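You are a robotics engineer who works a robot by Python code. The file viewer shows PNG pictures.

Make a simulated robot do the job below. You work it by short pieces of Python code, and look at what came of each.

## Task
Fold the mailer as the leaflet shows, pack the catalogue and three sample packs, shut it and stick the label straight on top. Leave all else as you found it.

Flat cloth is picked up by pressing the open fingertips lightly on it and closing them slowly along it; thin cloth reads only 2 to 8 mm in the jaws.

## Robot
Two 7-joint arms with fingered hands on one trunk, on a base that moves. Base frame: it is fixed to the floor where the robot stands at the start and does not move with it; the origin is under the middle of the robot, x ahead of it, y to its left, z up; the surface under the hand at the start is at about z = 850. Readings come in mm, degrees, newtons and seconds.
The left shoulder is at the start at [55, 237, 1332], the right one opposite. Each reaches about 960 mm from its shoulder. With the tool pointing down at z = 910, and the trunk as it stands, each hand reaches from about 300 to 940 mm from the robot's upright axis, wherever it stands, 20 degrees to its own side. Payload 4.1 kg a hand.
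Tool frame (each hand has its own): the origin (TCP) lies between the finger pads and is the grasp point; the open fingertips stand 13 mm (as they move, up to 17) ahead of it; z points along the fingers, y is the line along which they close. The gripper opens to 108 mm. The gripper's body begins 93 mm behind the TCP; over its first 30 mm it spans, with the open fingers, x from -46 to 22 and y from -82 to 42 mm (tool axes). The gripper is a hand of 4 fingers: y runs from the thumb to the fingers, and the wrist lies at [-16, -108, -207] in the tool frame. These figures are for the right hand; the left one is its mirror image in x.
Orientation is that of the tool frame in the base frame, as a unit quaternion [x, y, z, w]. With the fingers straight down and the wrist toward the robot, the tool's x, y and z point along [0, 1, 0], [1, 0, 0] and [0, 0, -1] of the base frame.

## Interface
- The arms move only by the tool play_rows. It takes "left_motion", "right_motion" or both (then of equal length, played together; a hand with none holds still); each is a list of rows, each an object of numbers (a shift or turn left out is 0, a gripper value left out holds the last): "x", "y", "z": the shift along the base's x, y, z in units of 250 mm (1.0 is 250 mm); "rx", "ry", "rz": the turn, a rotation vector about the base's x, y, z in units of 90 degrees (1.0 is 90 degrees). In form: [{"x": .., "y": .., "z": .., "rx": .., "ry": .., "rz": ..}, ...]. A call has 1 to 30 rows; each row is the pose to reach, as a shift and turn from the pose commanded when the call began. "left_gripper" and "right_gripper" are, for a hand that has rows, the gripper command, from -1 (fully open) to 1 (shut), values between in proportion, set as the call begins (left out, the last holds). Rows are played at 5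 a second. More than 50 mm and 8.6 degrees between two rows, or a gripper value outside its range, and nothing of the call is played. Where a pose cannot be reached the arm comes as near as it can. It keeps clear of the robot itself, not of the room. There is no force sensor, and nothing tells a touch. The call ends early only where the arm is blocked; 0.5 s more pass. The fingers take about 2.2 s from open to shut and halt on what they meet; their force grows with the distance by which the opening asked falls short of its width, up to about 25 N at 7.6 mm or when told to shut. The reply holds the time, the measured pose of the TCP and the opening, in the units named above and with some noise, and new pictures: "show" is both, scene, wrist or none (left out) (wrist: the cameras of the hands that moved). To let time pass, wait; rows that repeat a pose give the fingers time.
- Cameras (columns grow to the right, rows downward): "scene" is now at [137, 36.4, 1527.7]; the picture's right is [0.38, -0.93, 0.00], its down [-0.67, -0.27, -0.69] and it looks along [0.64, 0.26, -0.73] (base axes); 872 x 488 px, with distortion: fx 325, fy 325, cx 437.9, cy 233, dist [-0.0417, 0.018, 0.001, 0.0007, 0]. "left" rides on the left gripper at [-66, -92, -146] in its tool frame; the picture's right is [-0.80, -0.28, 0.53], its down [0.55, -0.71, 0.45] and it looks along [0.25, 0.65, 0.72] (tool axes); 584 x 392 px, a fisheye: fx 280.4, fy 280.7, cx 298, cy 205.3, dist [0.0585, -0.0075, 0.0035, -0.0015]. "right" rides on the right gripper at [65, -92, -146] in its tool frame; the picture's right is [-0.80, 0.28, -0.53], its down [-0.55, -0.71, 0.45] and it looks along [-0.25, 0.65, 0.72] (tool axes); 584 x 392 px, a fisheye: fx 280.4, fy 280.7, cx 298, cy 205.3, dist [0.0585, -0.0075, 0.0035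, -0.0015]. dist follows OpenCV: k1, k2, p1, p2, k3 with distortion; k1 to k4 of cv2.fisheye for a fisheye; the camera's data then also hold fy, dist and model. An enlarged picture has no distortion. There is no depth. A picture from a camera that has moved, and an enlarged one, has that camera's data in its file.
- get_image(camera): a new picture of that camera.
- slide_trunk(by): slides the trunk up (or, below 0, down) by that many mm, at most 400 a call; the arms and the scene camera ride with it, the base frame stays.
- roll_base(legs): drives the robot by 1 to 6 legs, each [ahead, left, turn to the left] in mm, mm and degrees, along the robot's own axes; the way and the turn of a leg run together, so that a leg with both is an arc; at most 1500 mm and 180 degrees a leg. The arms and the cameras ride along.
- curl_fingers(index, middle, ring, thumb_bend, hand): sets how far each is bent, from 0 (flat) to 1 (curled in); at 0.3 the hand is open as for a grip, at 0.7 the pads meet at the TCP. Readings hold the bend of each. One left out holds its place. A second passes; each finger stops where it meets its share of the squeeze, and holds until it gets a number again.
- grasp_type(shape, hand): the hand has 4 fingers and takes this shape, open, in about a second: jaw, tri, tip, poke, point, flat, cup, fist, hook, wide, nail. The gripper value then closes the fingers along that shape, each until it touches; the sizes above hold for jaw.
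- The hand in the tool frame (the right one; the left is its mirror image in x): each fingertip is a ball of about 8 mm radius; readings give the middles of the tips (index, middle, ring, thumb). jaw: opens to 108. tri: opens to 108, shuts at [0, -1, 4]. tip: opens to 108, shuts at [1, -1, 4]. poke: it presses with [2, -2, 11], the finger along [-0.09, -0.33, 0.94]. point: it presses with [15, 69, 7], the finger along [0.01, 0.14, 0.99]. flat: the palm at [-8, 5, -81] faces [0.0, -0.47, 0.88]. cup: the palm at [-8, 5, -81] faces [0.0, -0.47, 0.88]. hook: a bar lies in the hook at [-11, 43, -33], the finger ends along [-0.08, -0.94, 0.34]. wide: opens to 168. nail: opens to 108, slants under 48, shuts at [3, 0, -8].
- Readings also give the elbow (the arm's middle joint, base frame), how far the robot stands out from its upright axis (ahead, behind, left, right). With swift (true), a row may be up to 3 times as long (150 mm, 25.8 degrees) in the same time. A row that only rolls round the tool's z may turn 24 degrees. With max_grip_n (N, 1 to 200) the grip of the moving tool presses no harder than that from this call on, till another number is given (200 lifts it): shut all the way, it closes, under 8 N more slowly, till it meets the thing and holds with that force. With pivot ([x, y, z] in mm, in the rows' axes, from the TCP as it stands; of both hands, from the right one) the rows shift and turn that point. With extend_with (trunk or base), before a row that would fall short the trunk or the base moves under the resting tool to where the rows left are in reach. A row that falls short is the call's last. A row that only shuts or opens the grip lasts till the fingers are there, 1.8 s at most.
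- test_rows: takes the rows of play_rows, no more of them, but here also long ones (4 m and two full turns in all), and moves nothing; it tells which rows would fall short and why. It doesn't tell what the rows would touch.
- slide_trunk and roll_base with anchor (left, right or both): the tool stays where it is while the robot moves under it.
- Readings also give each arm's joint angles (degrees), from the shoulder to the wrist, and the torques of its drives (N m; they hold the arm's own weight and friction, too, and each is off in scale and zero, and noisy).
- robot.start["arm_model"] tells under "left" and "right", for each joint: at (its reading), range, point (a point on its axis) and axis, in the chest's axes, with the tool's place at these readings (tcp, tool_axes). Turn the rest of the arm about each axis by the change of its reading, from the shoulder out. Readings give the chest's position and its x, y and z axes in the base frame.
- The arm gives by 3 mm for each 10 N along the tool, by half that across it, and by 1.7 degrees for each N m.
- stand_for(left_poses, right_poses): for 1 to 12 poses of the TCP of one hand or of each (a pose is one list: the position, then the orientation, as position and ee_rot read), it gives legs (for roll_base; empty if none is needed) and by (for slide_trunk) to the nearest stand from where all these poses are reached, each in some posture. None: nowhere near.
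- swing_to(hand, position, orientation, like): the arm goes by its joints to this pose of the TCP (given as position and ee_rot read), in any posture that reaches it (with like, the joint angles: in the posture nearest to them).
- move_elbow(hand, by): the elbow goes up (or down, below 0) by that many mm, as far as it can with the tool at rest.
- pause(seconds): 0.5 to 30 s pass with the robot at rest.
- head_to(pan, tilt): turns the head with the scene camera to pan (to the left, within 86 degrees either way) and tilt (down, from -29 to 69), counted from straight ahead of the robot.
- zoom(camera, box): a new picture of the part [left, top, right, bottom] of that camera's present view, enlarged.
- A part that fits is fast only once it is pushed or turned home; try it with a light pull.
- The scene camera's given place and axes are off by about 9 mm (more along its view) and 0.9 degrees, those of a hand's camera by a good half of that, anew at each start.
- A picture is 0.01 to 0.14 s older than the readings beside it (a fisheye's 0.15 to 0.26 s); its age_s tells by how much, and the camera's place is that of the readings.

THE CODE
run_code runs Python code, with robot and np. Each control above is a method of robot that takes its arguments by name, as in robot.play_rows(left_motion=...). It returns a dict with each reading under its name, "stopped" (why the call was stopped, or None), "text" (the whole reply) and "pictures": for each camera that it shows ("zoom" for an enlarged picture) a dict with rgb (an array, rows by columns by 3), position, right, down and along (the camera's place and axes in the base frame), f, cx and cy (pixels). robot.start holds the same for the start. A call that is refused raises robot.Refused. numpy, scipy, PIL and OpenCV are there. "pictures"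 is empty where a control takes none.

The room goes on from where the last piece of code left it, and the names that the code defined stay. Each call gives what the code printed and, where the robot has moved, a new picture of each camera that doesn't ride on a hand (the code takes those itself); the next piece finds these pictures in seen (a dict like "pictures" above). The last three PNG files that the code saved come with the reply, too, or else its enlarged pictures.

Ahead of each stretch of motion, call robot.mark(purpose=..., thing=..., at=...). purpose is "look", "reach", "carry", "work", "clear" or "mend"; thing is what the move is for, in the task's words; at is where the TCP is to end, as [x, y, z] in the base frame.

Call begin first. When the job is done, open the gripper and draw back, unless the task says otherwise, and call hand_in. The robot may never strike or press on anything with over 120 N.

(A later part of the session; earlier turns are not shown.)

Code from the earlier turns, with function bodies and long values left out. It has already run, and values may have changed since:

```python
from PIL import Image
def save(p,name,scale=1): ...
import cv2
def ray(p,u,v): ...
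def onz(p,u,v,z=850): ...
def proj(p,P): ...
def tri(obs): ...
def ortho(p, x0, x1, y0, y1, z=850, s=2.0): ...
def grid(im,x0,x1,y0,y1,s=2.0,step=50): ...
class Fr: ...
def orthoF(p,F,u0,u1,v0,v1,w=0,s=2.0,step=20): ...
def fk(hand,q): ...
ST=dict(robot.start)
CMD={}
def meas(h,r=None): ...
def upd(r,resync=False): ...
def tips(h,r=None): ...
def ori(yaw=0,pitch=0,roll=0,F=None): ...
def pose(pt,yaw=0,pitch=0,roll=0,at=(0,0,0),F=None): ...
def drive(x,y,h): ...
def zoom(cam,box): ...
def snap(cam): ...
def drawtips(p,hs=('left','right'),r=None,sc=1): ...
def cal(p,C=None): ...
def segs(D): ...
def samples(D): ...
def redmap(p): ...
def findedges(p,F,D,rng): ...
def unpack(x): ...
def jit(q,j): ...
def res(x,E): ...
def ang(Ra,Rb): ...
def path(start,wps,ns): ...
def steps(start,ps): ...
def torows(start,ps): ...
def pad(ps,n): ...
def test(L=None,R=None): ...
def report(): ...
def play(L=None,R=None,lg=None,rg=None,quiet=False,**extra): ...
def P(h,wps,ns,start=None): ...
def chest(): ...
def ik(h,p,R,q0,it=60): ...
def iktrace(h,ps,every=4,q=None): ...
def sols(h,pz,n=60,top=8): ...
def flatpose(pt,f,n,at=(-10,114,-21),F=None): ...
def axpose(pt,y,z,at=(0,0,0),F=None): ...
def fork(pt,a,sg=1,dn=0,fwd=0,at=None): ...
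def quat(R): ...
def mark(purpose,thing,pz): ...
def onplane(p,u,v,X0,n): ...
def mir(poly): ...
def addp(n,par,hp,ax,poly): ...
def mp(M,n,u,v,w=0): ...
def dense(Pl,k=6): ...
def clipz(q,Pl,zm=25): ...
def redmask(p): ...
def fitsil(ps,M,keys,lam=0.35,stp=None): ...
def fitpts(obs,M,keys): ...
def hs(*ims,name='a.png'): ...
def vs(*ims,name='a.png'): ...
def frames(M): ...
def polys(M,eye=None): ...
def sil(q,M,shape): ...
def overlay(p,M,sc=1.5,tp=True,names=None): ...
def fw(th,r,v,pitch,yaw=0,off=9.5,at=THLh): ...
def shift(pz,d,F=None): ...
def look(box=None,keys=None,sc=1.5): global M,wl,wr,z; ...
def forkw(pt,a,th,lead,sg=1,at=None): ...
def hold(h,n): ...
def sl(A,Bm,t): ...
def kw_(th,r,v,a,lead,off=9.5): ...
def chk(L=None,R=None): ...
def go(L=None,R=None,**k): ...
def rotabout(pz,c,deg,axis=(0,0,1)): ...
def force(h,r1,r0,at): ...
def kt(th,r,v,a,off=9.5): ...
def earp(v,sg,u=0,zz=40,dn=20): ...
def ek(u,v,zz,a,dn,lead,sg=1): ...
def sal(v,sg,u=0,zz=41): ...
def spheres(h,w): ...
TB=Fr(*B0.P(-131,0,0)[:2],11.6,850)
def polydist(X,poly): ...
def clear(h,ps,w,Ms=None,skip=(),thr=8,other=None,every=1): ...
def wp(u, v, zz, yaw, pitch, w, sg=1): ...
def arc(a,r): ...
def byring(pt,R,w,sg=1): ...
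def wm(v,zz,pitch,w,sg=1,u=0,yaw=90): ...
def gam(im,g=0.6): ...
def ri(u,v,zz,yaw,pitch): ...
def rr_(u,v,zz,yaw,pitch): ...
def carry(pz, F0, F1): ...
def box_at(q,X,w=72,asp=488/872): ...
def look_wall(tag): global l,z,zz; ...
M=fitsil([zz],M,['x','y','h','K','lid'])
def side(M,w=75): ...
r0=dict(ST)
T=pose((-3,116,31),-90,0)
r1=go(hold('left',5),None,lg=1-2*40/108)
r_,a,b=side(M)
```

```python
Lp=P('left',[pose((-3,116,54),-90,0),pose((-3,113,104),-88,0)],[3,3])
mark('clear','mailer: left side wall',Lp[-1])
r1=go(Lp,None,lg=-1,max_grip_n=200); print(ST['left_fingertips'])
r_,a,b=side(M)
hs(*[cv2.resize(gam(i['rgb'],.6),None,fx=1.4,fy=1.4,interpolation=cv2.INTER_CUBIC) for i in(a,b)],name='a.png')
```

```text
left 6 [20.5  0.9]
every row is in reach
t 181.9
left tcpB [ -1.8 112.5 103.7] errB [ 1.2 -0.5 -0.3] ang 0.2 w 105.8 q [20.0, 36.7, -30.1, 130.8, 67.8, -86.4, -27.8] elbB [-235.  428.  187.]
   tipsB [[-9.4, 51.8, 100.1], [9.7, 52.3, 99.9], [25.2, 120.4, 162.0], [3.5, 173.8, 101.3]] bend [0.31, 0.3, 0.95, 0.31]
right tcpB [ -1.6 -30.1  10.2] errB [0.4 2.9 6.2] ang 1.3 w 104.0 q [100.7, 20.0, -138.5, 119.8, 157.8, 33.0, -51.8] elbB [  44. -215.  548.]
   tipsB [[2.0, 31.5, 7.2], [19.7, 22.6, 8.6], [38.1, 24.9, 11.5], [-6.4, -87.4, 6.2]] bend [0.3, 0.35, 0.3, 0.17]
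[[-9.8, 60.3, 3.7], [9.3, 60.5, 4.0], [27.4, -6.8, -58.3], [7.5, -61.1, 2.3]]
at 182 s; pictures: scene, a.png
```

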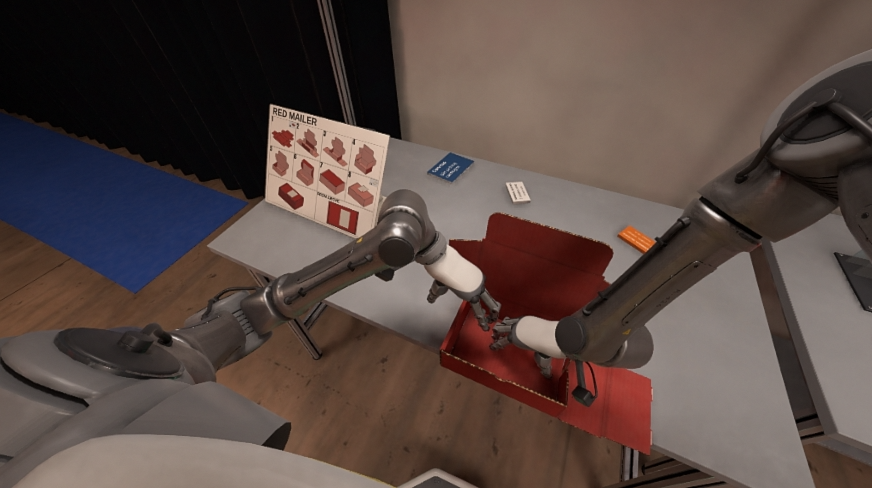

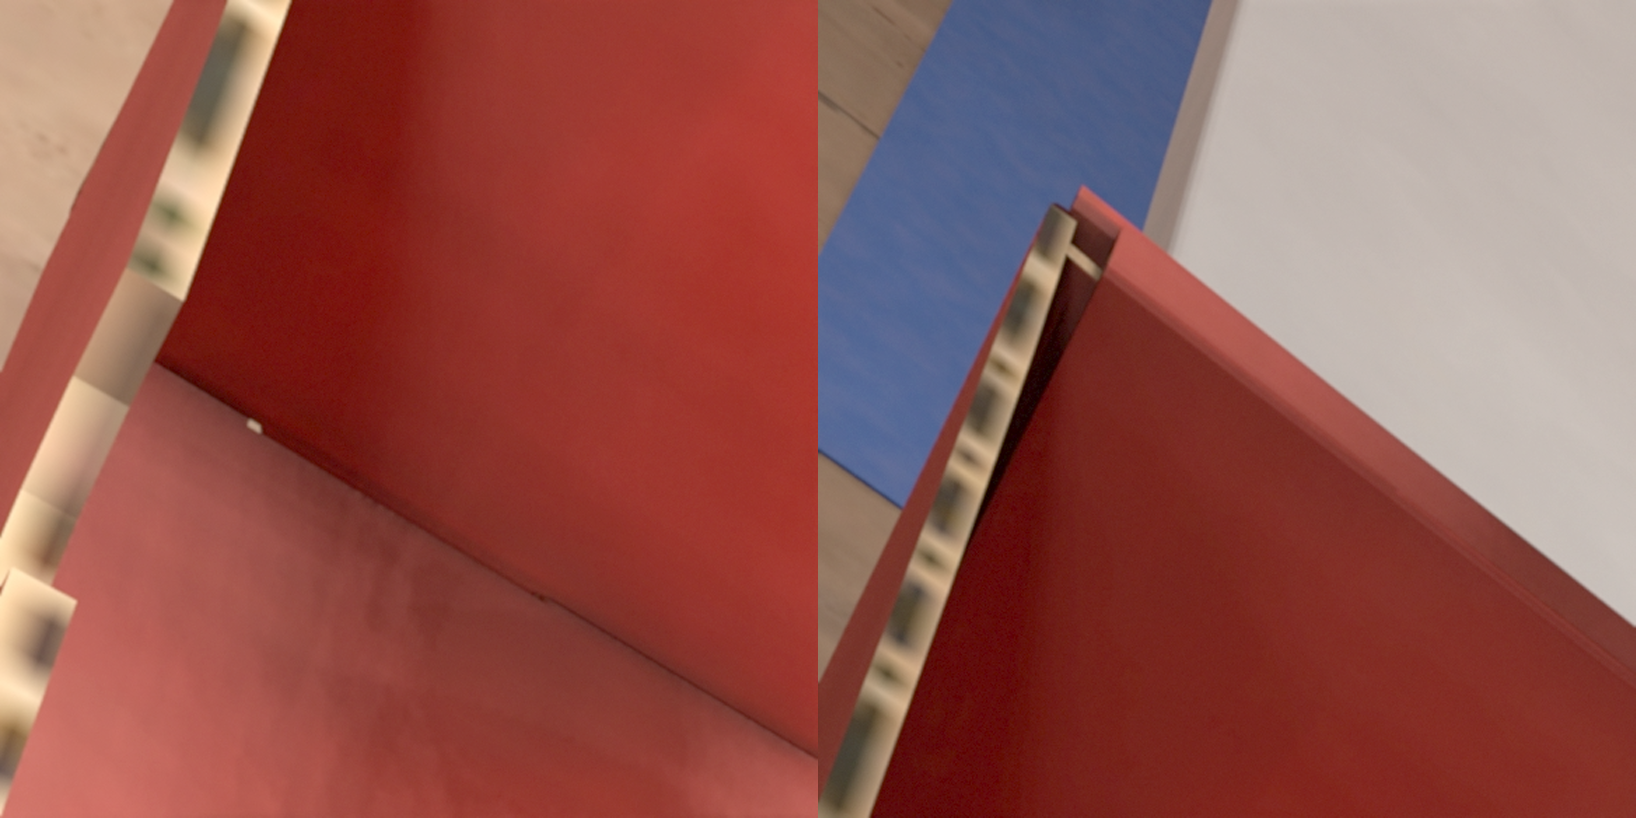

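```python
print([j['range'] for j in robot.start['arm_model']['right']['joints']] if 'joints' in robot.start['arm_model']['right'] else robot.start['arm_model']['right'])
M=dict(M,oL=90,sL=90,iL=90)
zz=zoom('scene',[360,190,680,470]); l=snap('left')
M=fitsil([zz,l],M,['x','y','h','K'])
Bn=Fr(M['x'],M['y'],M['h'],853); print(TB.inv(Bn.P(-70.7,-278.8,0)))
hs(gam(overlay(l,M,1.5),.7),gam(overlay(zz,M,1),.7),name='c.png')
```

```text
{'at': [79.42, 32.01, -70.04, 106.55, -132.12, 91.07, -91.97], 'range': [[-66.0, 170.0], [-23.0, 147.0], [-147.0, 147.0], [2.0, 144.0], [-164.0, 164.0], [-115.0, 115.0], [-172.0, 172.0]], 'point': [[66.0, -168.1, 0.2], [87.3, -236.5, 17.1], [196.5, -270.6, 6.6], [460.7, -320.0, -17.6], [493.8, -214.8, -16.2], [445.5, 11.8, -47.1], [478.9, 11.9, -90.9]], 'axis': [[-0.0009, -0.9559, 0.2938], [-0.1808, -0.2888, -0.9402], [0.9506, -0.2967, -0.0917], [0.0837, -0.0394, 0.9957], [0.0158, 0.9992, 0.0382], [-0.7952, 0.0357, -0.6053], [0.6058, 0.0022, -0.7956]], 'slides': [False, False, False, False, False, False, False], 'tcp': [554.8, 28.5, -253.5], 'tool_axes': [[-0.0002, 1.0, 0.0026], [1.0, 0.0002, 0.0049], [0.0049, 0.0026, -1.0]]}
{'x': 323.4, 'y': -48.0, 'h': 11.6, 'K': 84.2} 0.5086
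[ -21.63145341 -283.60574601    3.        ]
at 182 s; pictures: c.png
```

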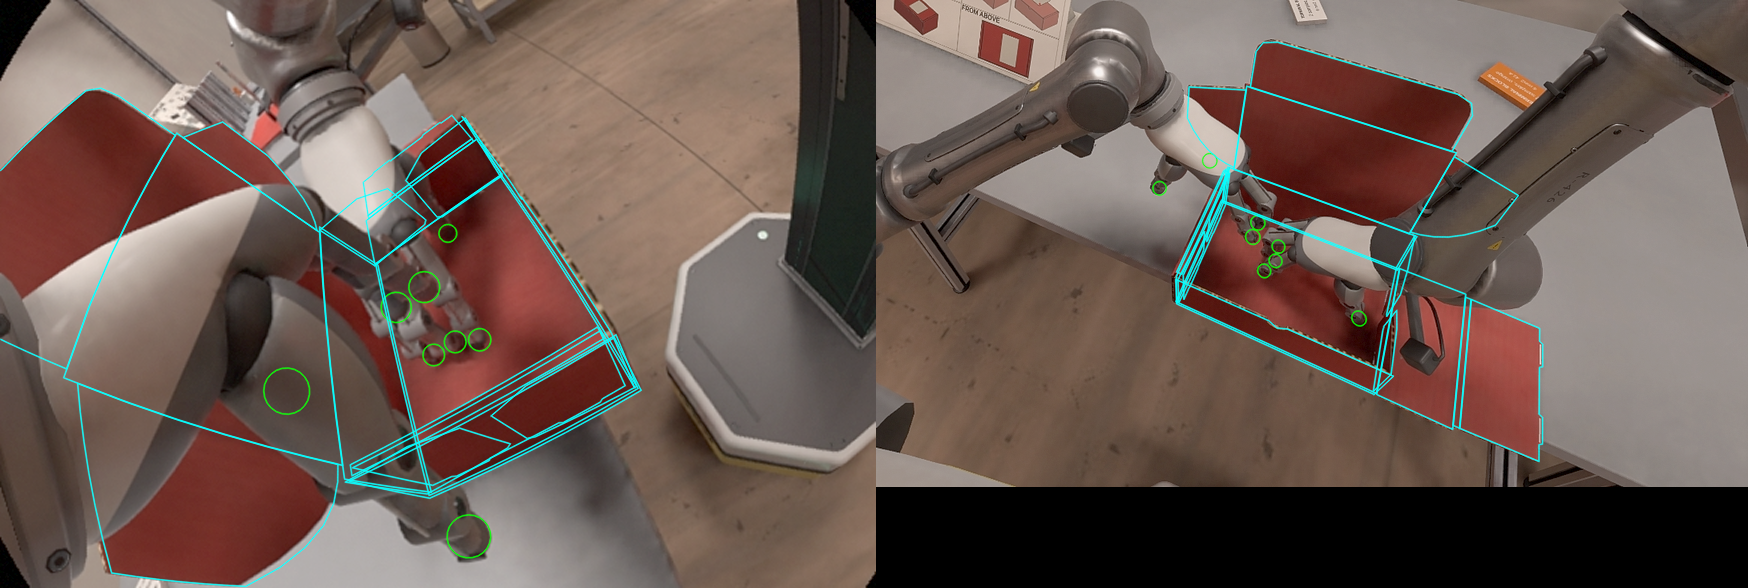

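```python
B=Fr(322.9,-47.4,11.5,853); M.update(x=322.9,y=-47.4,h=11.5)
S=-1
seq=[wp(-82,286,-24,60,50,108,S),wp(-63,259,-25,60,50,108,S),wp(-62,*arc(2,139),60,50,108,S),wp(-51,*arc(16,139),61,50,108,S),wp(-32,*arc(35,139),65,50,108,S),wp(-4,*arc(55,138),76,48,108,S),wp(14,*arc(68,136),87,46,108,S),
 wm(150,128,46,85,S),wm(128,132,44,60,S),wm(105,132,40,54,S),wm(80,116,29,54,S),wm(65,92,15,54,S),wm(61,63,7,54,S),wm(61,44,3,54,S),pose((-3,-116,47),90,0)]
q=[-28.8,32.6,5.9,94.5,130.5,-69.2,-110.4]
iktrace('right',seq,1,q)
print('above box'); s=sols('right',pose((-6,-60,110),77,2))
print('wing air'); s=sols('right',pose((-90,-230,100),68,30))
```

```text
0 [ -28.   31.    5.   94.  130.  -68. -111.] 0.0 elb [-501. -464.  178.] wr [-226. -512.  -21.]
1 [ -26.   30.    2.   96.  127.  -64. -109.] 0.0 elb [-490. -456.  168.] wr [-207. -485.  -22.]
2 [ -28.   32.    3.  102.  128.  -62. -105.] 0.0 elb [-501. -466.  179.] wr [-206. -485.    6.]
3 [ -28.   35.    3.  108.  127.  -59. -100.] 0.0 elb [-500. -480.  189.] wr [-191. -482.   39.]
4 [-25.  38.   2. 114. 126. -56. -93.] 0.0 elb [-477. -502.  196.] wr [-156. -471.   81.]
5 [-15.  44.  -3. 115. 125. -59. -85.] 0.0 elb [-405. -530.  202.] wr [ -80. -456.  124.]
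6 [ -4.  46.  -9. 111. 125. -65. -81.] 0.0 elb [-335. -535.  204.] wr [ -11. -437.  146.]
7 [ -0.  46. -11. 112. 124. -65. -78.] 0.0 elb [-313. -531.  202.] wr [   6. -412.  160.]
8 [  2.  46. -14. 117. 119. -60. -72.] 0.0 elb [-301. -531.  204.] wr [   6. -380.  182.]
9 [  4.  47. -19. 122. 112. -55. -65.] 0.0 elb [-285. -533.  210.] wr [   6. -350.  202.]
10 [ 11.  50. -30. 128.  94. -51. -48.] 0.0 elb [-250. -537.  227.] wr [   6. -308.  231.]
11 [ 18.  49. -40. 131.  74. -56. -30.] 0.0 elb [-210. -524.  231.] wr [   6. -258.  259.]
12 [ 21.  46. -45. 130.  65. -61. -24.] 0.0 elb [-194. -506.  223.] wr [   6. -229.  255.]
13 [ 21.  45. -48. 129.  61. -64. -22.] 0.0 elb [-188. -497.  218.] wr [   6. -215.  247.]
14 [ 23.  47. -47. 128.  62. -66. -22.] 0.0 elb [-183. -505.  228.] wr [  13. -224.  254.]
above box
  m 15 [  83.   55. -123.  129.    4.  -22.   73.] elb [  -9. -457.  502.] wr [ -16. -176.  313.]
  m 10 [  11.   11.  -25.  134.   41. -101.  -21.] elb [-252. -315.  108.] wr [ -16. -176.  313.]
  m 8 [ 53.  57. -84. 136.  40. -44.  27.] elb [ -72. -509.  367.] wr [ -16. -176.  313.]
  m 5 [ 100.   44. -122.  124. -159.   17. -103.] elb [  20. -365.  589.] wr [ -16. -176.  313.]
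  m 5 [   9.   -3.    2.  120. -143.  110.  126.] elb [-267. -238.  101.] wr [ -16. -176.  313.]
  m 2 [ 111.   33. -136.  131.  162.   27.  -55.] elb [  22. -278.  635.] wr [ -16. -176.  313.]
  m 0 [  69.   56.  -90.  117. -112.   30. -172.] elb [ -28. -481.  445.] wr [ -16. -176.  313.]
  m 0 [  43.   52.  -58.  117. -112.   52.  172.] elb [ -91. -500.  316.] wr [ -16. -176.  313.]
wing air
  m 26 [-23.  30.   7. 118. -86.  68. 106.] elb [-472. -457.  162.] wr [-149. -419.  225.]
  m 22 [-18.  70. -31. 122. -42.  22.  76.] elb [-393. -619.  334.] wr [-149. -419.  225.]
  m 11 [ -8.  82. -51. 133.  10.   9.  25.] elb [-345. -638.  393.] wr [-149. -419.  225.]
  m 8 [   5.   87.  -45.  136.  155.   -8. -101.] elb [-299. -641.  436.] wr [-149. -419.  225.]
  m 6 [  27.   89.  -71.  128. -158.  -15. -147.] elb [-253. -634.  461.] wr [-149. -419.  225.]
  m 3 [-26.  47.  -2. 141.  89. -49. -50.] elb [-470. -542.  233.] wr [-149. -419.  225.]
  m 3 [ -12.   -6.   31.  141.   78. -111.  -56.] elb [-414. -243.   94.] wr [-149. -419.  225.]
  m 2 [  7.  88. -63. 142.  69.   8. -28.] elb [-301. -641.  438.] wr [-149. -419.  225.]
at 182 s; pictures: none, as the robot has not moved
```

```python
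def fkw(h,q):
    c,A=chest(); p,R,pts,axs=fk(h,q); return c+A@p,A@R,c+pts@A.T
def swingpath(h,qa,qb,n=12,w=108):
    ps=[]
    for t in np.linspace(0,1,n):
        q=np.array(qa)+t*(np.array(qb)-np.array(qa)); p,R,pts=fkw(h,q); ps.append((p,R))
        print(round(t,2),'tcp',B.inv(p).round(0),'z',(R[:,2]@B.R).round(2),'elb',B.inv(pts[3]).round(0),'wr',B.inv(pts[5]).round(0))
    clear(h,ps,w,thr=25); return ps
up=[pose((-4,-35,100),78,0),pose((-30,-150,135),78,8)]
Rp=P('right',up,[4,4]); qa=iktrace('right',Rp,4)
for tg in (wp(-105,290,-10,60,50,108,S),wp(-120,290,30,60,45,108,S)):
    qb,e,_=ik('right',tg[0],tg[1],[-28,31,5,94,130,-68,-111]); print(qb.round(0),e)
    swingpath('right',qa,qb)
```

```text
3 [ 114.   24. -138.  128.  160.   29.  -47.] 0.0 elb [  20. -218.  638.] wr [ -11. -144.  307.]
7 [ 107.   57. -139.  140.  148.   21.  -64.] 0.0 elb [ -25. -437.  631.] wr [ -42. -286.  325.]
[ -32.   32.    6.   98.  131.  -68. -111.] 7.0993678347305745e-06
0.0 tcp [ -30. -150.  135.] z [ 0.03  0.14 -0.99] elb [ -25. -437.  631.] wr [ -42. -286.  325.]
0.09 tcp [-63. -91. 111.] z [-0.07  0.24 -0.97] elb [  -6. -439.  563.] wr [ -37. -245.  284.]
0.18 tcp [-91. -35. 101.] z [-0.16  0.35 -0.92] elb [  -1. -445.  492.] wr [ -36. -206.  250.]
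0.27 tcp [-109.   13.  103.] z [-0.22  0.47 -0.85] elb [ -13. -452.  421.] wr [ -36. -174.  223.]
0.36 tcp [-112.   48.  112.] z [-0.24  0.59 -0.77] elb [ -39. -460.  353.] wr [ -32. -154.  201.]
0.45 tcp [-99.  64. 121.] z [-0.22  0.7  -0.68] elb [ -81. -468.  290.] wr [ -25. -150.  180.]
0.55 tcp [-75.  58. 121.] z [-0.16  0.79 -0.59] elb [-136. -476.  238.] wr [ -17. -166.  155.]
0.64 tcp [-48.  27. 106.] z [-0.06  0.85 -0.53] elb [-202. -482.  197.] wr [ -16. -205.  123.]
0.73 tcp [-30. -30.  75.] z [ 0.07  0.87 -0.5 ] elb [-277. -485.  170.] wr [ -30. -264.   83.]
0.82 tcp [ -35. -110.   30.] z [ 0.2   0.84 -0.51] elb [-359. -484.  160.] wr [ -70. -341.   42.]
0.91 tcp [ -72. -207.  -18.] z [ 0.31  0.77 -0.56] elb [-442. -478.  167.] wr [-143. -428.    8.]
1.0 tcp [-149. -311.  -57.] z [ 0.38  0.66 -0.64] elb [-524. -467.  191.] wr [-249. -516.   -7.]
   right F 2:thT-8 3:thT+7 4:thT+9 5:thT-3 6:thT+7
   right eFR 2:thT+17 7:ring+20 8:thB-11 9:idxP+13
   right table 8:thT+15 9:thI-10 10:thT+21
   right base 8:thT+12 9:thT+22
   right eKR 9:rngD+23
   right oR 9:thI-2 10:idxT+23
   right sR 9:thM+9
   right iR 9:ring+10 10:thB+15
[ -38.   37.    7.  111.  129.  -60. -103.] 1.9833359992806995e-06
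0.0 tcp [ -30. -150.  135.] z [ 0.03  0.14 -0.99] elb [ -25. -437.  631.] wr [ -42. -286.  325.]
0.09 tcp [-73. -90. 112.] z [-0.09  0.25 -0.96] elb [  -7. -443.  561.] wr [ -45. -247.  284.]
0.18 tcp [-109.  -35.  106.] z [-0.19  0.37 -0.91] elb [  -6. -452.  487.] wr [ -52. -210.  250.]
0.27 tcp [-133.   11.  113.] z [-0.25  0.5  -0.83] elb [ -21. -463.  415.] wr [ -58. -181.  225.]
0.36 tcp [-140.   43.  126.] z [-0.27  0.62 -0.74] elb [ -52. -474.  346.] wr [ -60. -163.  205.]
0.45 tcp [-130.   57.  138.] z [-0.25  0.73 -0.64] elb [ -99. -485.  286.] wr [ -58. -161.  186.]
0.55 tcp [-108.   49.  141.] z [-0.17  0.81 -0.56] elb [-159. -495.  236.] wr [ -54. -177.  165.]
0.64 tcp [-82.  18. 129.] z [-0.06  0.86 -0.5 ] elb [-230. -503.  201.] wr [ -56. -215.  139.]
0.73 tcp [-64. -38. 101.] z [ 0.07  0.87 -0.49] elb [-310. -507.  181.] wr [ -72. -272.  108.]
0.82 tcp [ -67. -116.   62.] z [ 0.2   0.83 -0.53] elb [-393. -507.  179.] wr [-109. -345.   78.]
0.91 tcp [ -99. -210.   19.] z [ 0.3   0.74 -0.6 ] elb [-477. -501.  196.] wr [-172. -429.   57.]
1.0 tcp [-166. -314.  -14.] z [ 0.35  0.61 -0.71] elb [-557. -490.  231.] wr [-263. -515.   56.]
   right F 2:thT+13 6:thT+15 7:thT-8 8:thM+0 9:thT+22
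   right eFR 8:thM+0 9:thT+20
   right table 9:thT+15
   right base 9:thT+20
   right oR 9:thT-1
at 182 s; pictures: none, as the robot has not moved
```

```python
Rp=P('right',[pose((-4,-35,98),78,0),pose((-70,-190,122),72,18),pose((-150,-315,0),62,42),wp(-86,286,-24,60,50,108,S)],[3,4,6,3])
q=iktrace('right',Rp,2)
def selfmotion(h,pz,q,dz=-1,n=200):
    for i in range(n):
        pp,RR,pts,axs=fk(h,q); Jm=np.vstack([np.cross(axs,pp-pts).T/300,axs.T]); nv=np.linalg.svd(Jm)[2][-1]
        e0=fkw(h,q)[2][3][2]; e1=fkw(h,q+nv)[2][3][2]
        if (e1-e0)*dz<0: nv=-nv
        q,e,pts=ik(h,pz[0],pz[1],q+3*nv)
        if i%15==0: print(q.round(0),round(e,3),B.inv(pts[3]).round(0))
    return q
selfmotion('right',Rp[-1],q,n=100)
chk(None,Rp); clear('right',Rp,108)
```

```text
1 [ 110.   22. -138.  126.  159.   30.  -48.] 0.0 elb [  29. -213.  610.] wr [ -10. -142.  279.]
3 [ 112.   29. -138.  132.  159.   31.  -51.] 0.0 elb [  22. -255.  638.] wr [ -22. -172.  311.]
5 [ 100.   60. -139.  144.  144.   30.  -65.] 0.0 elb [ -28. -462.  595.] wr [ -79. -300.  298.]
7 [ 54.  91. -97. 144. 143.   7. -85.] 0.0 elb [-210. -620.  509.] wr [-132. -392.  267.]
9 [-30.  73. -11. 135. 123. -23. -81.] 0.0 elb [-433. -627.  372.] wr [-186. -462.  200.]
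11 [ -37.   55.   -0.  120.  133.  -44. -100.] 0.0 elb [-513. -570.  297.] wr [-228. -508.  118.]
13 [ -34.   45.   -1.  106.  137.  -55. -110.] 0.0 elb [-517. -528.  242.] wr [-239. -516.   42.]
15 [ -28.   38.   -2.   93.  138.  -63. -116.] 0.0 elb [-492. -496.  198.] wr [-230. -512.  -21.]
[ -28.   37.   -0.   94.  136.  -64. -115.] 0.0 [-495. -490.  194.]
[ -26.   16.   21.   96.  113.  -83. -101.] 0.0 [-504. -377.  136.]
[ -16.   -3.   46.   98.   95. -107.  -95.] 0.0 [-441. -268.   98.]
[ -10.   -7.   55.   98.   89. -115.  -95.] 0.0 [-408. -242.   94.]
[ -10.   -7.   55.   98.   89. -115.  -95.] 0.0 [-408. -242.   94.]
[ -10.   -7.   55.   98.   89. -115.  -95.] 0.0 [-408. -242.   94.]
[ -10.   -7.   55.   98.   89. -115.  -95.] 0.0 [-408. -242.   94.]
right 16 [55.4  6.2]
every row is in reach
at 182 s; pictures: scene
```

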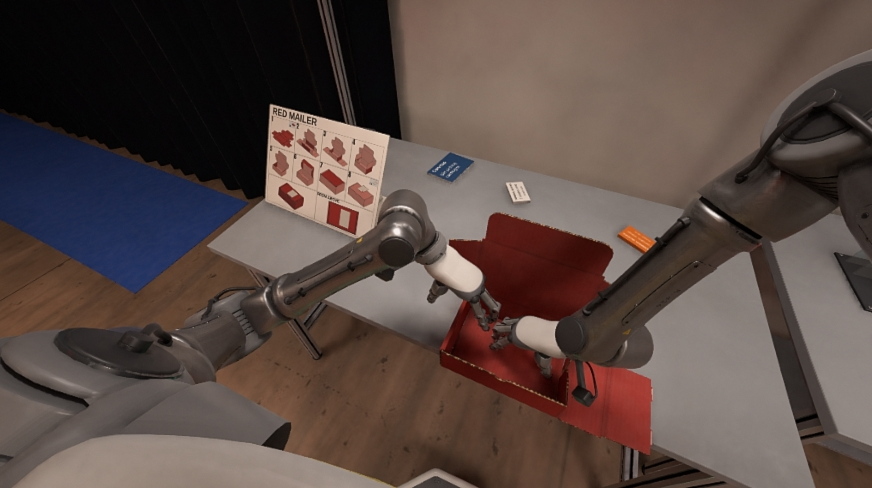

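```python
def wq(u,v,zz,yaw,pitch,w,sg=-1): return wm(v,zz,pitch,w,sg,u,yaw)
Rp=P('right',[pose((-4,-35,98),78,0),pose((-70,-190,122),72,18),pose((-145,-315,0),62,42),wq(-88,282,-24,60,50,108)],[3,5,6,3])
Lp=hold('left',5)+P('left',[pose((-3,46,102),-80,0),pose((-2,37,30),-78,0),pose((-2,37,4),-78,0)],[4,3,2])
Lp=pad(Lp,len(Rp))
clear('right',Rp,108,other=(Lp,108)); clear('left',Lp,108,thr=5)
mark('reach','mailer: right wing, left hand pins the floor',Rp[-1])
r1=go(Lp,Rp)
r=upd(robot.grasp_type(shape='tri',hand='right')); report()
zz=zoom('scene',[400,200,720,480]); r_=snap('right'); l=snap('left')
hs(gam(overlay(r_,M,1.5),.7),gam(overlay(l,M,1.5),.7),name='c.png')
```

```text
left sL 9:thT+3
   left iL 9:thT+3 10:thT+3 11:thT+4 12:thT+4 13:thT+4 14:thT+4 15:thT+4 16:thT+4
   left eFL 10:thT+5
   left base 12:idxT+2 13:idxT-8 14:idxT-8 15:idxT-8 16:idxT-8
   left table 13:idxT-5 14:idxT-5 15:idxT-5 16:idxT-5
left 17 [30.9  2.4]
right 17 [43.4  5. ]
every row is in reach
t 187.4
left tcpB [ 0.1 36.2  9.9] errB [ 2.1 -0.8  5.9] ang 1.7 w 105.5 q [15.2, 26.2, -42.4, 120.9, 46.3, -74.8, -23.3] elbB [-262.  365.  139.]
   tipsB [[2.9, -24.9, 7.7], [21.7, -21.2, 7.6], [24.6, 49.9, 68.3], [-5.0, 97.5, 6.0]] bend [0.31, 0.3, 0.95, 0.31]
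right tcpB [-118.8 -311.8  -67.5] errB [-0.7  2.4  1.4] ang 0.3 w 107.7 q [-26.0, 39.8, -2.9, 92.3, 140.0, -62.8, -116.5] elbB [-477. -503.  202.]
   tipsB [[-106.6, -271.2, -23.8], [-88.4, -279.7, -23.0], [-75.3, -290.6, -20.1], [-131.8, -347.7, -115.5]] bend [0.31, 0.3, 0.3, 0.23]
left tcpB [ 0.1 36.3  9.9] errB [ 2.1 -0.7  5.9] ang 1.7 w 104.2 q [15.2, 26.2, -42.4, 120.9, 46.3, -74.8, -23.4] elbB [-262.  365.  139.]
   tipsB [[2.8, -24.8, 7.7], [22.0, -22.6, 7.2], [24.7, 49.9, 68.3], [-4.9, 97.6, 6.0]] bend [0.31, 0.3, 0.95, 0.33]
right tcpB [-118.8 -311.7  -67.4] errB [-0.7  2.5  1.5] ang 0.3 w 105.0 q [-26.1, 39.8, -2.9, 92.4, 140.0, -62.8, -116.5] elbB [-477. -503.  202.]
   tipsB [[-106.3, -272.5, -26.5], [-88.4, -279.6, -22.9], [-119.2, -366.9, -39.2], [-131.8, -347.6, -115.4]] bend [0.32, 0.3, 0.92, 0.31]
at 188 s; pictures: scene, c.png
```

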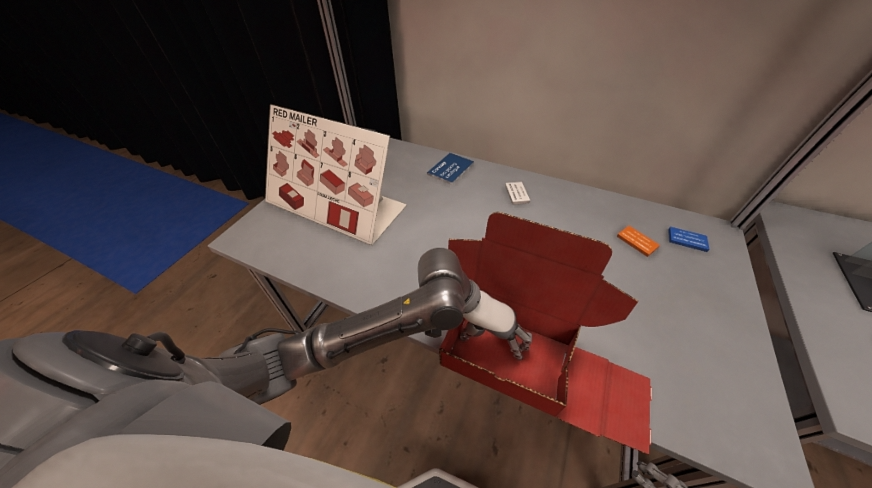

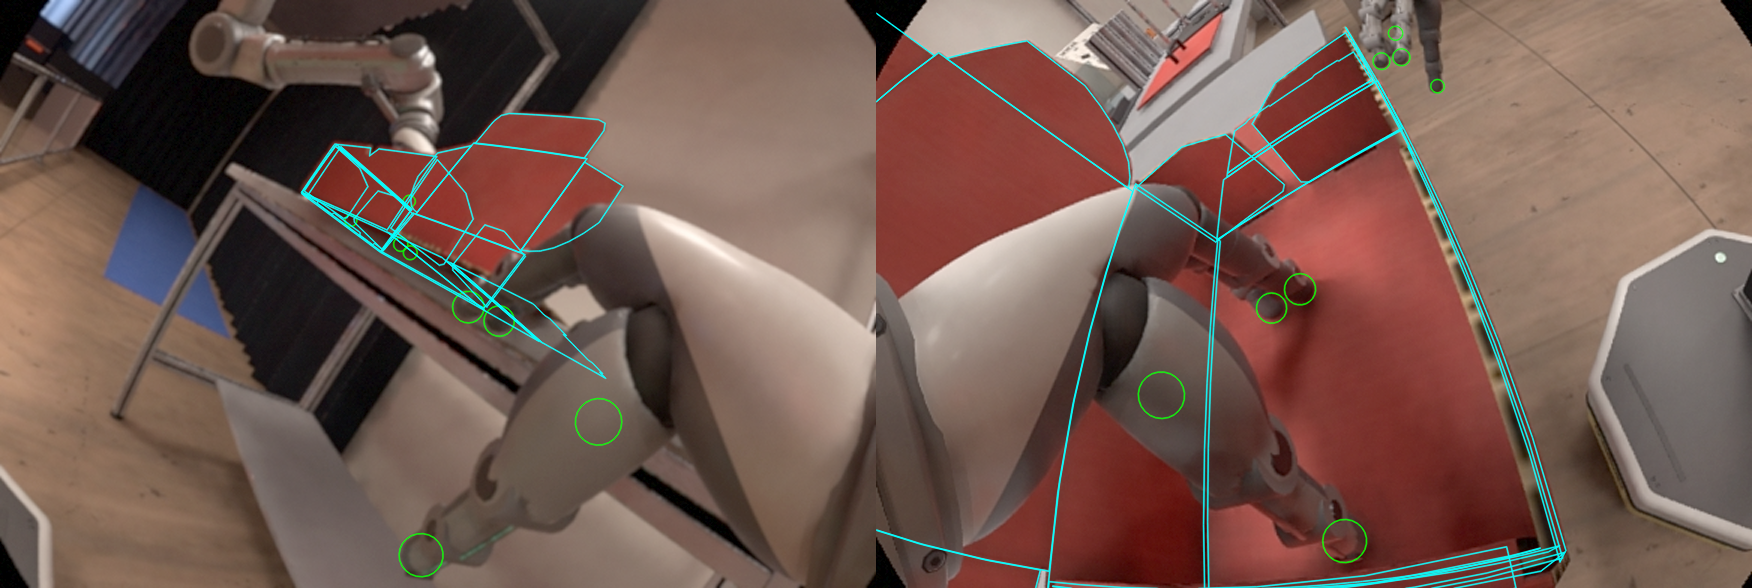

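```python
pq=cal(snap('scene')); a=zoom('scene',box_at(pq,B.P(-65,-250,0),110)); qa=cal(a)
im=overlay(a,M,1.5); E=np.array([TB.P(0,v,0) for v in np.linspace(-400,-100,20)])
cv2.polylines(im,[np.int32(((proj(qa,E)+.5)*1.5-.5)*16)],False,(255,255,0),1,cv2.LINE_AA,4); Image.fromarray(gam(im,.7)).save('a.png')
W=[wq(-62,259,-25,60,50,108),wq(-62,*arc(2,139),60,50,108),wq(-51,*arc(16,139),61,50,108),wq(-32,*arc(35,139),65,50,108),wq(-10,*arc(55,138),76,48,108),wq(2,*arc(68,136),87,46,108)]
Rp=P('right',W,[2,2,2,2,3,2]); chk(None,Rp); clear('right',Rp,108,skip=('iR','oR','sR'))
```

```text
right 13 [25.1  6.2]
every row is in reach
   right table 0:rngT+4 1:rngT-8 2:rngT-8 3:rngT+1 8:thT+1 9:thT+5
at 188 s; pictures: scene, a.png
```

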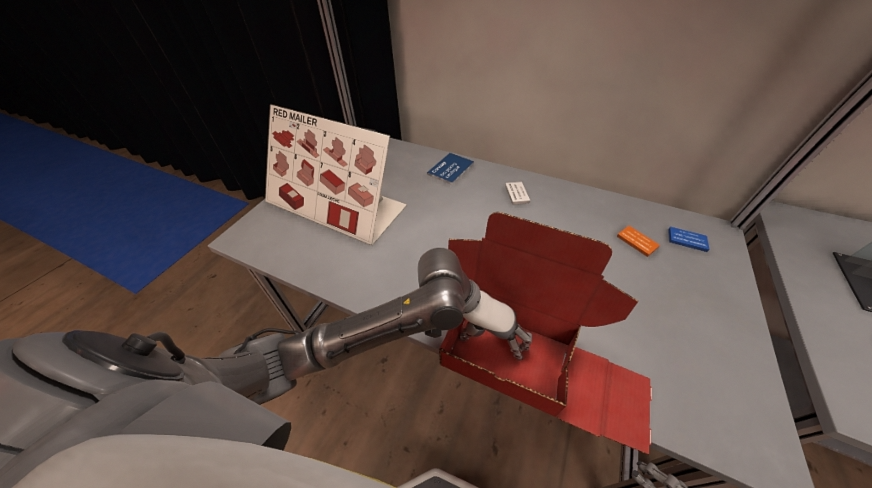

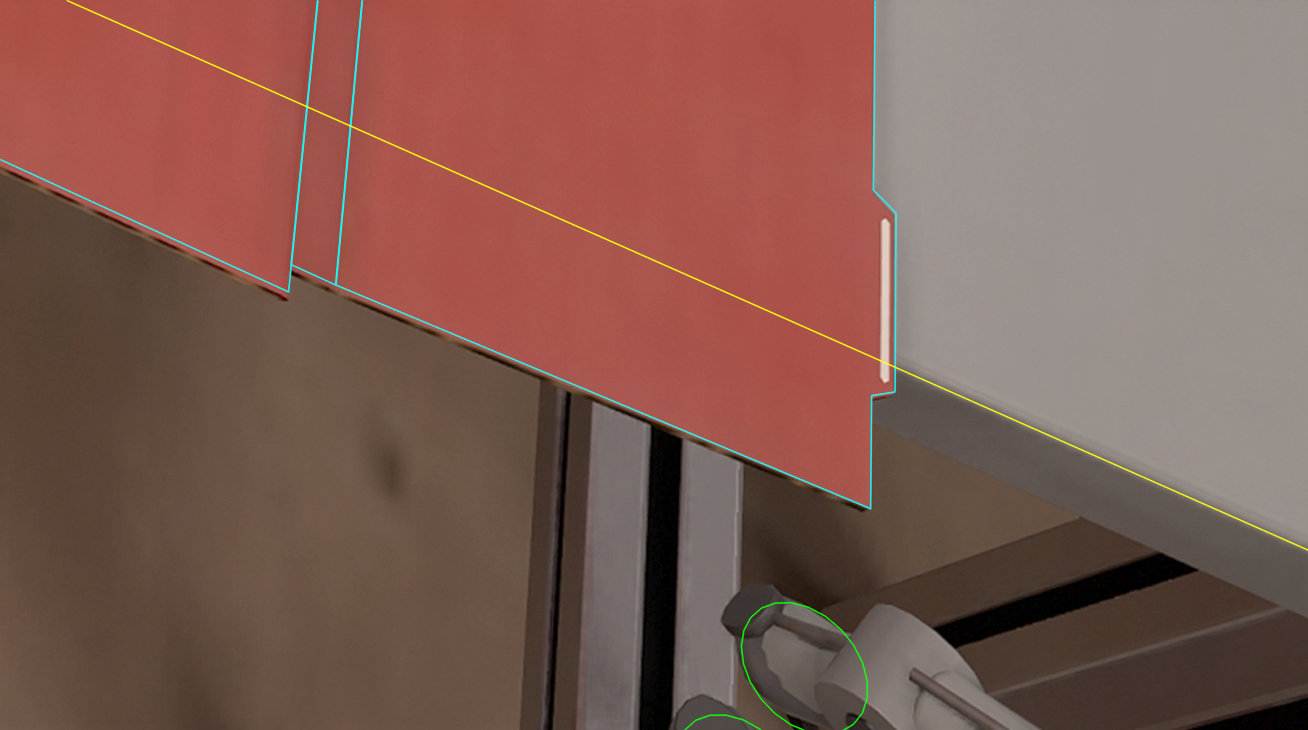

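```python
spheres_jaw=spheres
def spheres(h,w):
    nm,A=spheres_jaw(h,w)
    if ST[h+'_shape']=='tri':
        sx=-1 if h=='right' else 1
        for n,v in (('rngT',(27,-7,-59)),('rngD',(28,-2,-42)),('rngP',(31,19,-39)),('rngp',(33,26,-60))):
            A[nm.index(n),:3]=(sx*v[0],v[1],v[2])
    return nm,A
W=[wq(-63,259,-25,60,50,108),wq(-63,*arc(2,139),60,50,108),wq(-53,*arc(16,139),61,50,108),wq(-38,*arc(35,139),64,49,108),wq(-16,*arc(55,138),74,46,108),wq(2,*arc(68,136),87,45,108)]
Rp=P('right',W,[2,2,2,2,3,2]); clear('right',Rp,108,skip=('iR','oR','sR'),thr=12)
mark('work','mailer: right side wall up',Rp[-1])
r1=go(None,Rp)
M=dict(M,oR=70,sR=5,iR=5)
zz=zoom('scene',[400,200,720,480]); r_=snap('right'); l=snap('left')
M=fitsil([zz,l],M,['x','y','h','oR','sR'])
hs(gam(overlay(r_,M,1.5),.7),gam(overlay(l,M,1.5),.7),name='c.png'); Image.fromarray(gam(overlay(zz,M,1.5),.7)).save('a.png')
```

```text
right table 1:midT+7 2:midT+7 3:midT+8 8:thT+11 9:thT+10
right 13 [24.3  7.1]
every row is in reach
t 192.0
left tcpB [ 0.1 36.5 10.1] errB [ 2.1 -0.5  6.1] ang 1.5 w 100.4 q [15.3, 26.3, -42.5, 121.1, 46.3, -75.1, -23.2] elbB [-262.  368.  142.]
   tipsB [[2.6, -24.6, 7.7], [22.4, -22.5, 7.2], [24.7, 49.8, 68.5], [-4.7, 94.9, 7.0]] bend [0.31, 0.3, 0.95, 0.35]
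right tcpB [ -11.5 -214.7   84.2] errB [-1.1  1.8  0.6] ang 0.3 w 104.8 q [0.1, 56.2, -17.8, 110.4, 134.5, -56.9, -87.6] elbB [-307. -571.  254.]
   tipsB [[-18.8, -167.6, 125.6], [0.6, -169.0, 125.3], [13.0, -263.3, 119.3], [-7.3, -256.7, 39.7]] bend [0.3, 0.3, 0.95, 0.31]
{'x': 321.2, 'y': -45.1, 'h': 11.4, 'oR': 67.1, 'sR': 10.3} 0.2733
at 192 s; pictures: scene, c.png, a.png
```

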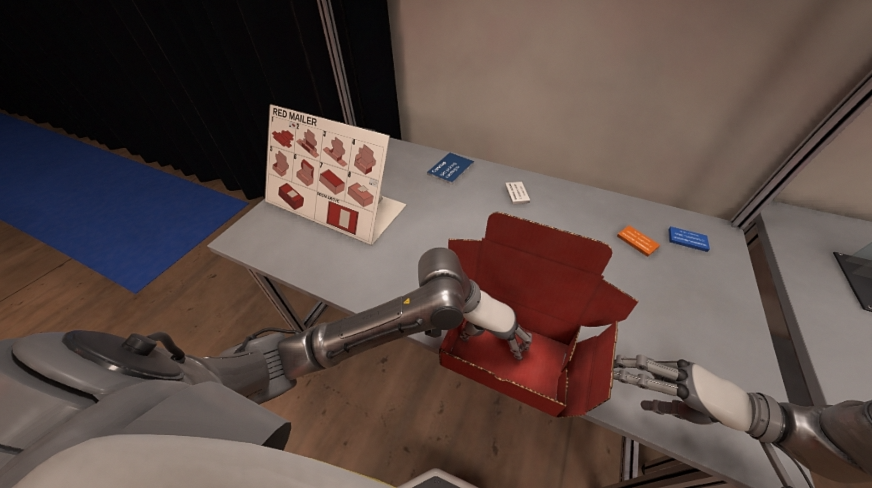

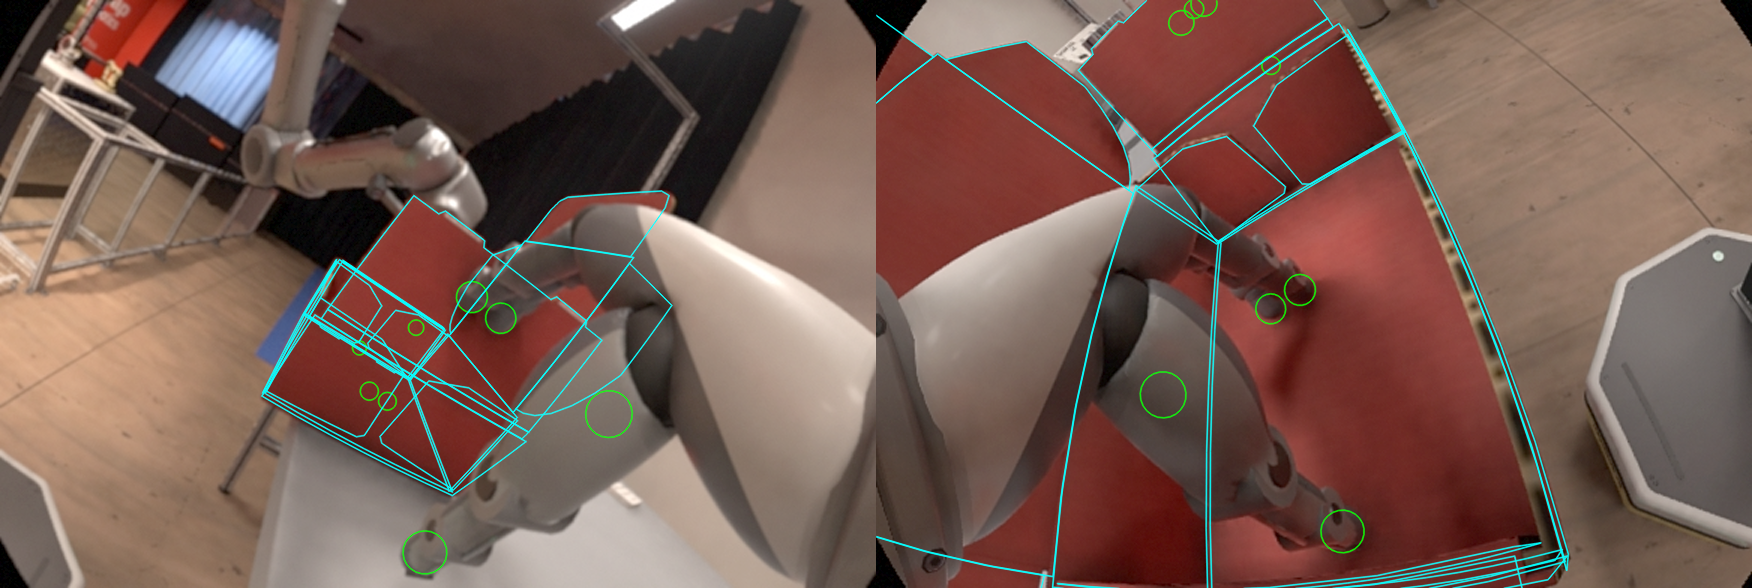

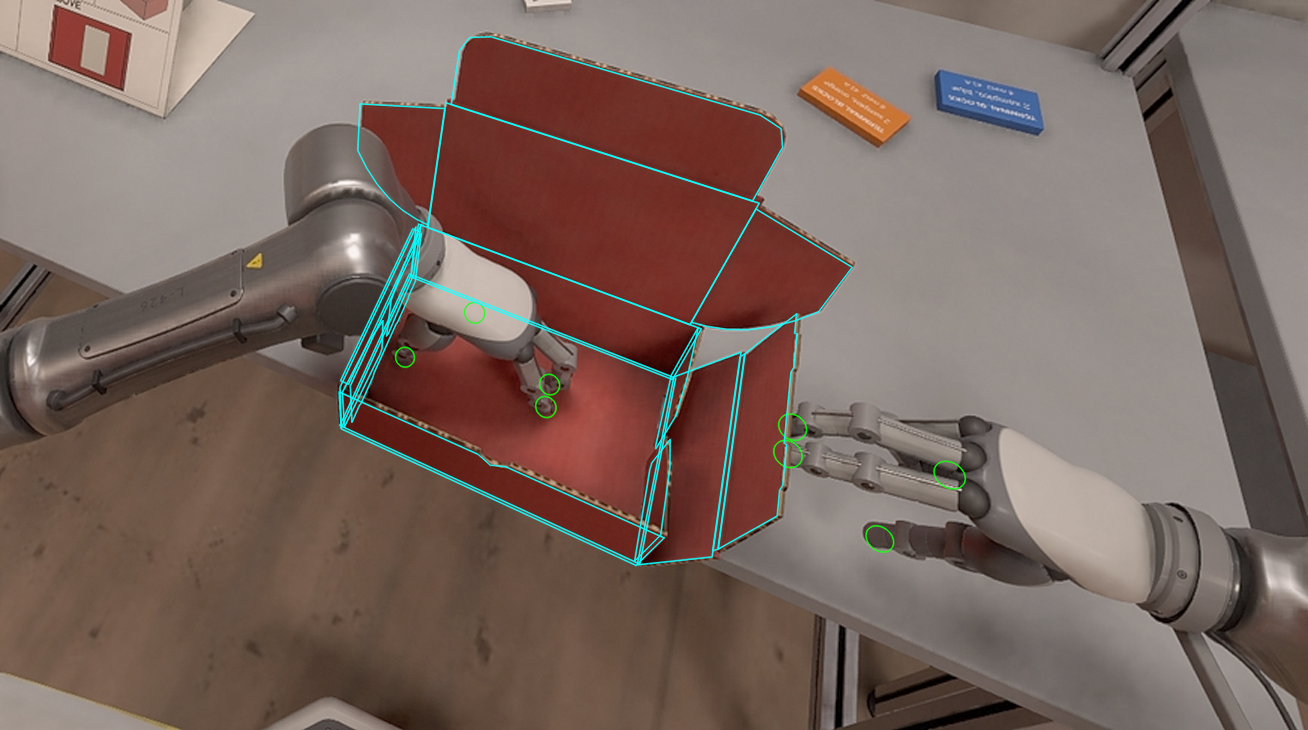

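```python
W=[wm(150,128,46,85,S,3),wm(128,132,44,60,S,3),wm(105,132,40,54,S,3),wm(80,116,29,54,S,3),wm(65,92,15,54,S,3)]
Rp=P('right',W,[2,3,2,2,3]); clear('right',Rp,[100,88,78,68,60,55]+[54]*6,skip=('iR','oR','sR'),other=([CMD['left']],108))
r0=dict(ST)
mark('work','mailer: right inner side panel',Rp[-1])
r1=go(None,Rp,rg=0)
M=dict(M,oR=86,sR=50,iR=50)
zz=zoom('scene',[400,200,720,480]); r_=snap('right'); l=snap('left')
hs(gam(overlay(r_,M,1.5),.7),gam(overlay(l,M,1.5),.7),name='c.png'); Image.fromarray(gam(overlay(zz,M,1.5),.7)).save('a.png')
```

```text
right 12 [16.7  6. ]
every row is in reach
t 195.5
left tcpB [ 0.3 36.3 10.1] errB [ 2.3 -0.7  6.1] ang 1.2 w 100.1 q [15.2, 26.1, -42.6, 121.2, 45.7, -75.2, -22.8] elbB [-261.  365.  142.]
   tipsB [[3.3, -24.8, 7.4], [22.1, -22.4, 7.0], [24.9, 49.5, 68.5], [-4.8, 94.6, 7.2]] bend [0.31, 0.3, 0.95, 0.36]
right tcpB [ -7.  -99.3  86.3] errB [-0.   0.6 -0.5] ang 0.3 w 55.2 q [26.9, 57.5, -53.0, 131.3, 74.8, -42.6, -26.1] elbB [-174. -544.  286.]
   tipsB [[-15.7, -64.1, 90.6], [1.6, -62.6, 92.0], [20.4, -122.5, 141.6], [-4.0, -132.7, 74.2]] bend [0.5, 0.49, 0.95, 0.49]
at 196 s; pictures: scene, c.png, a.png
```

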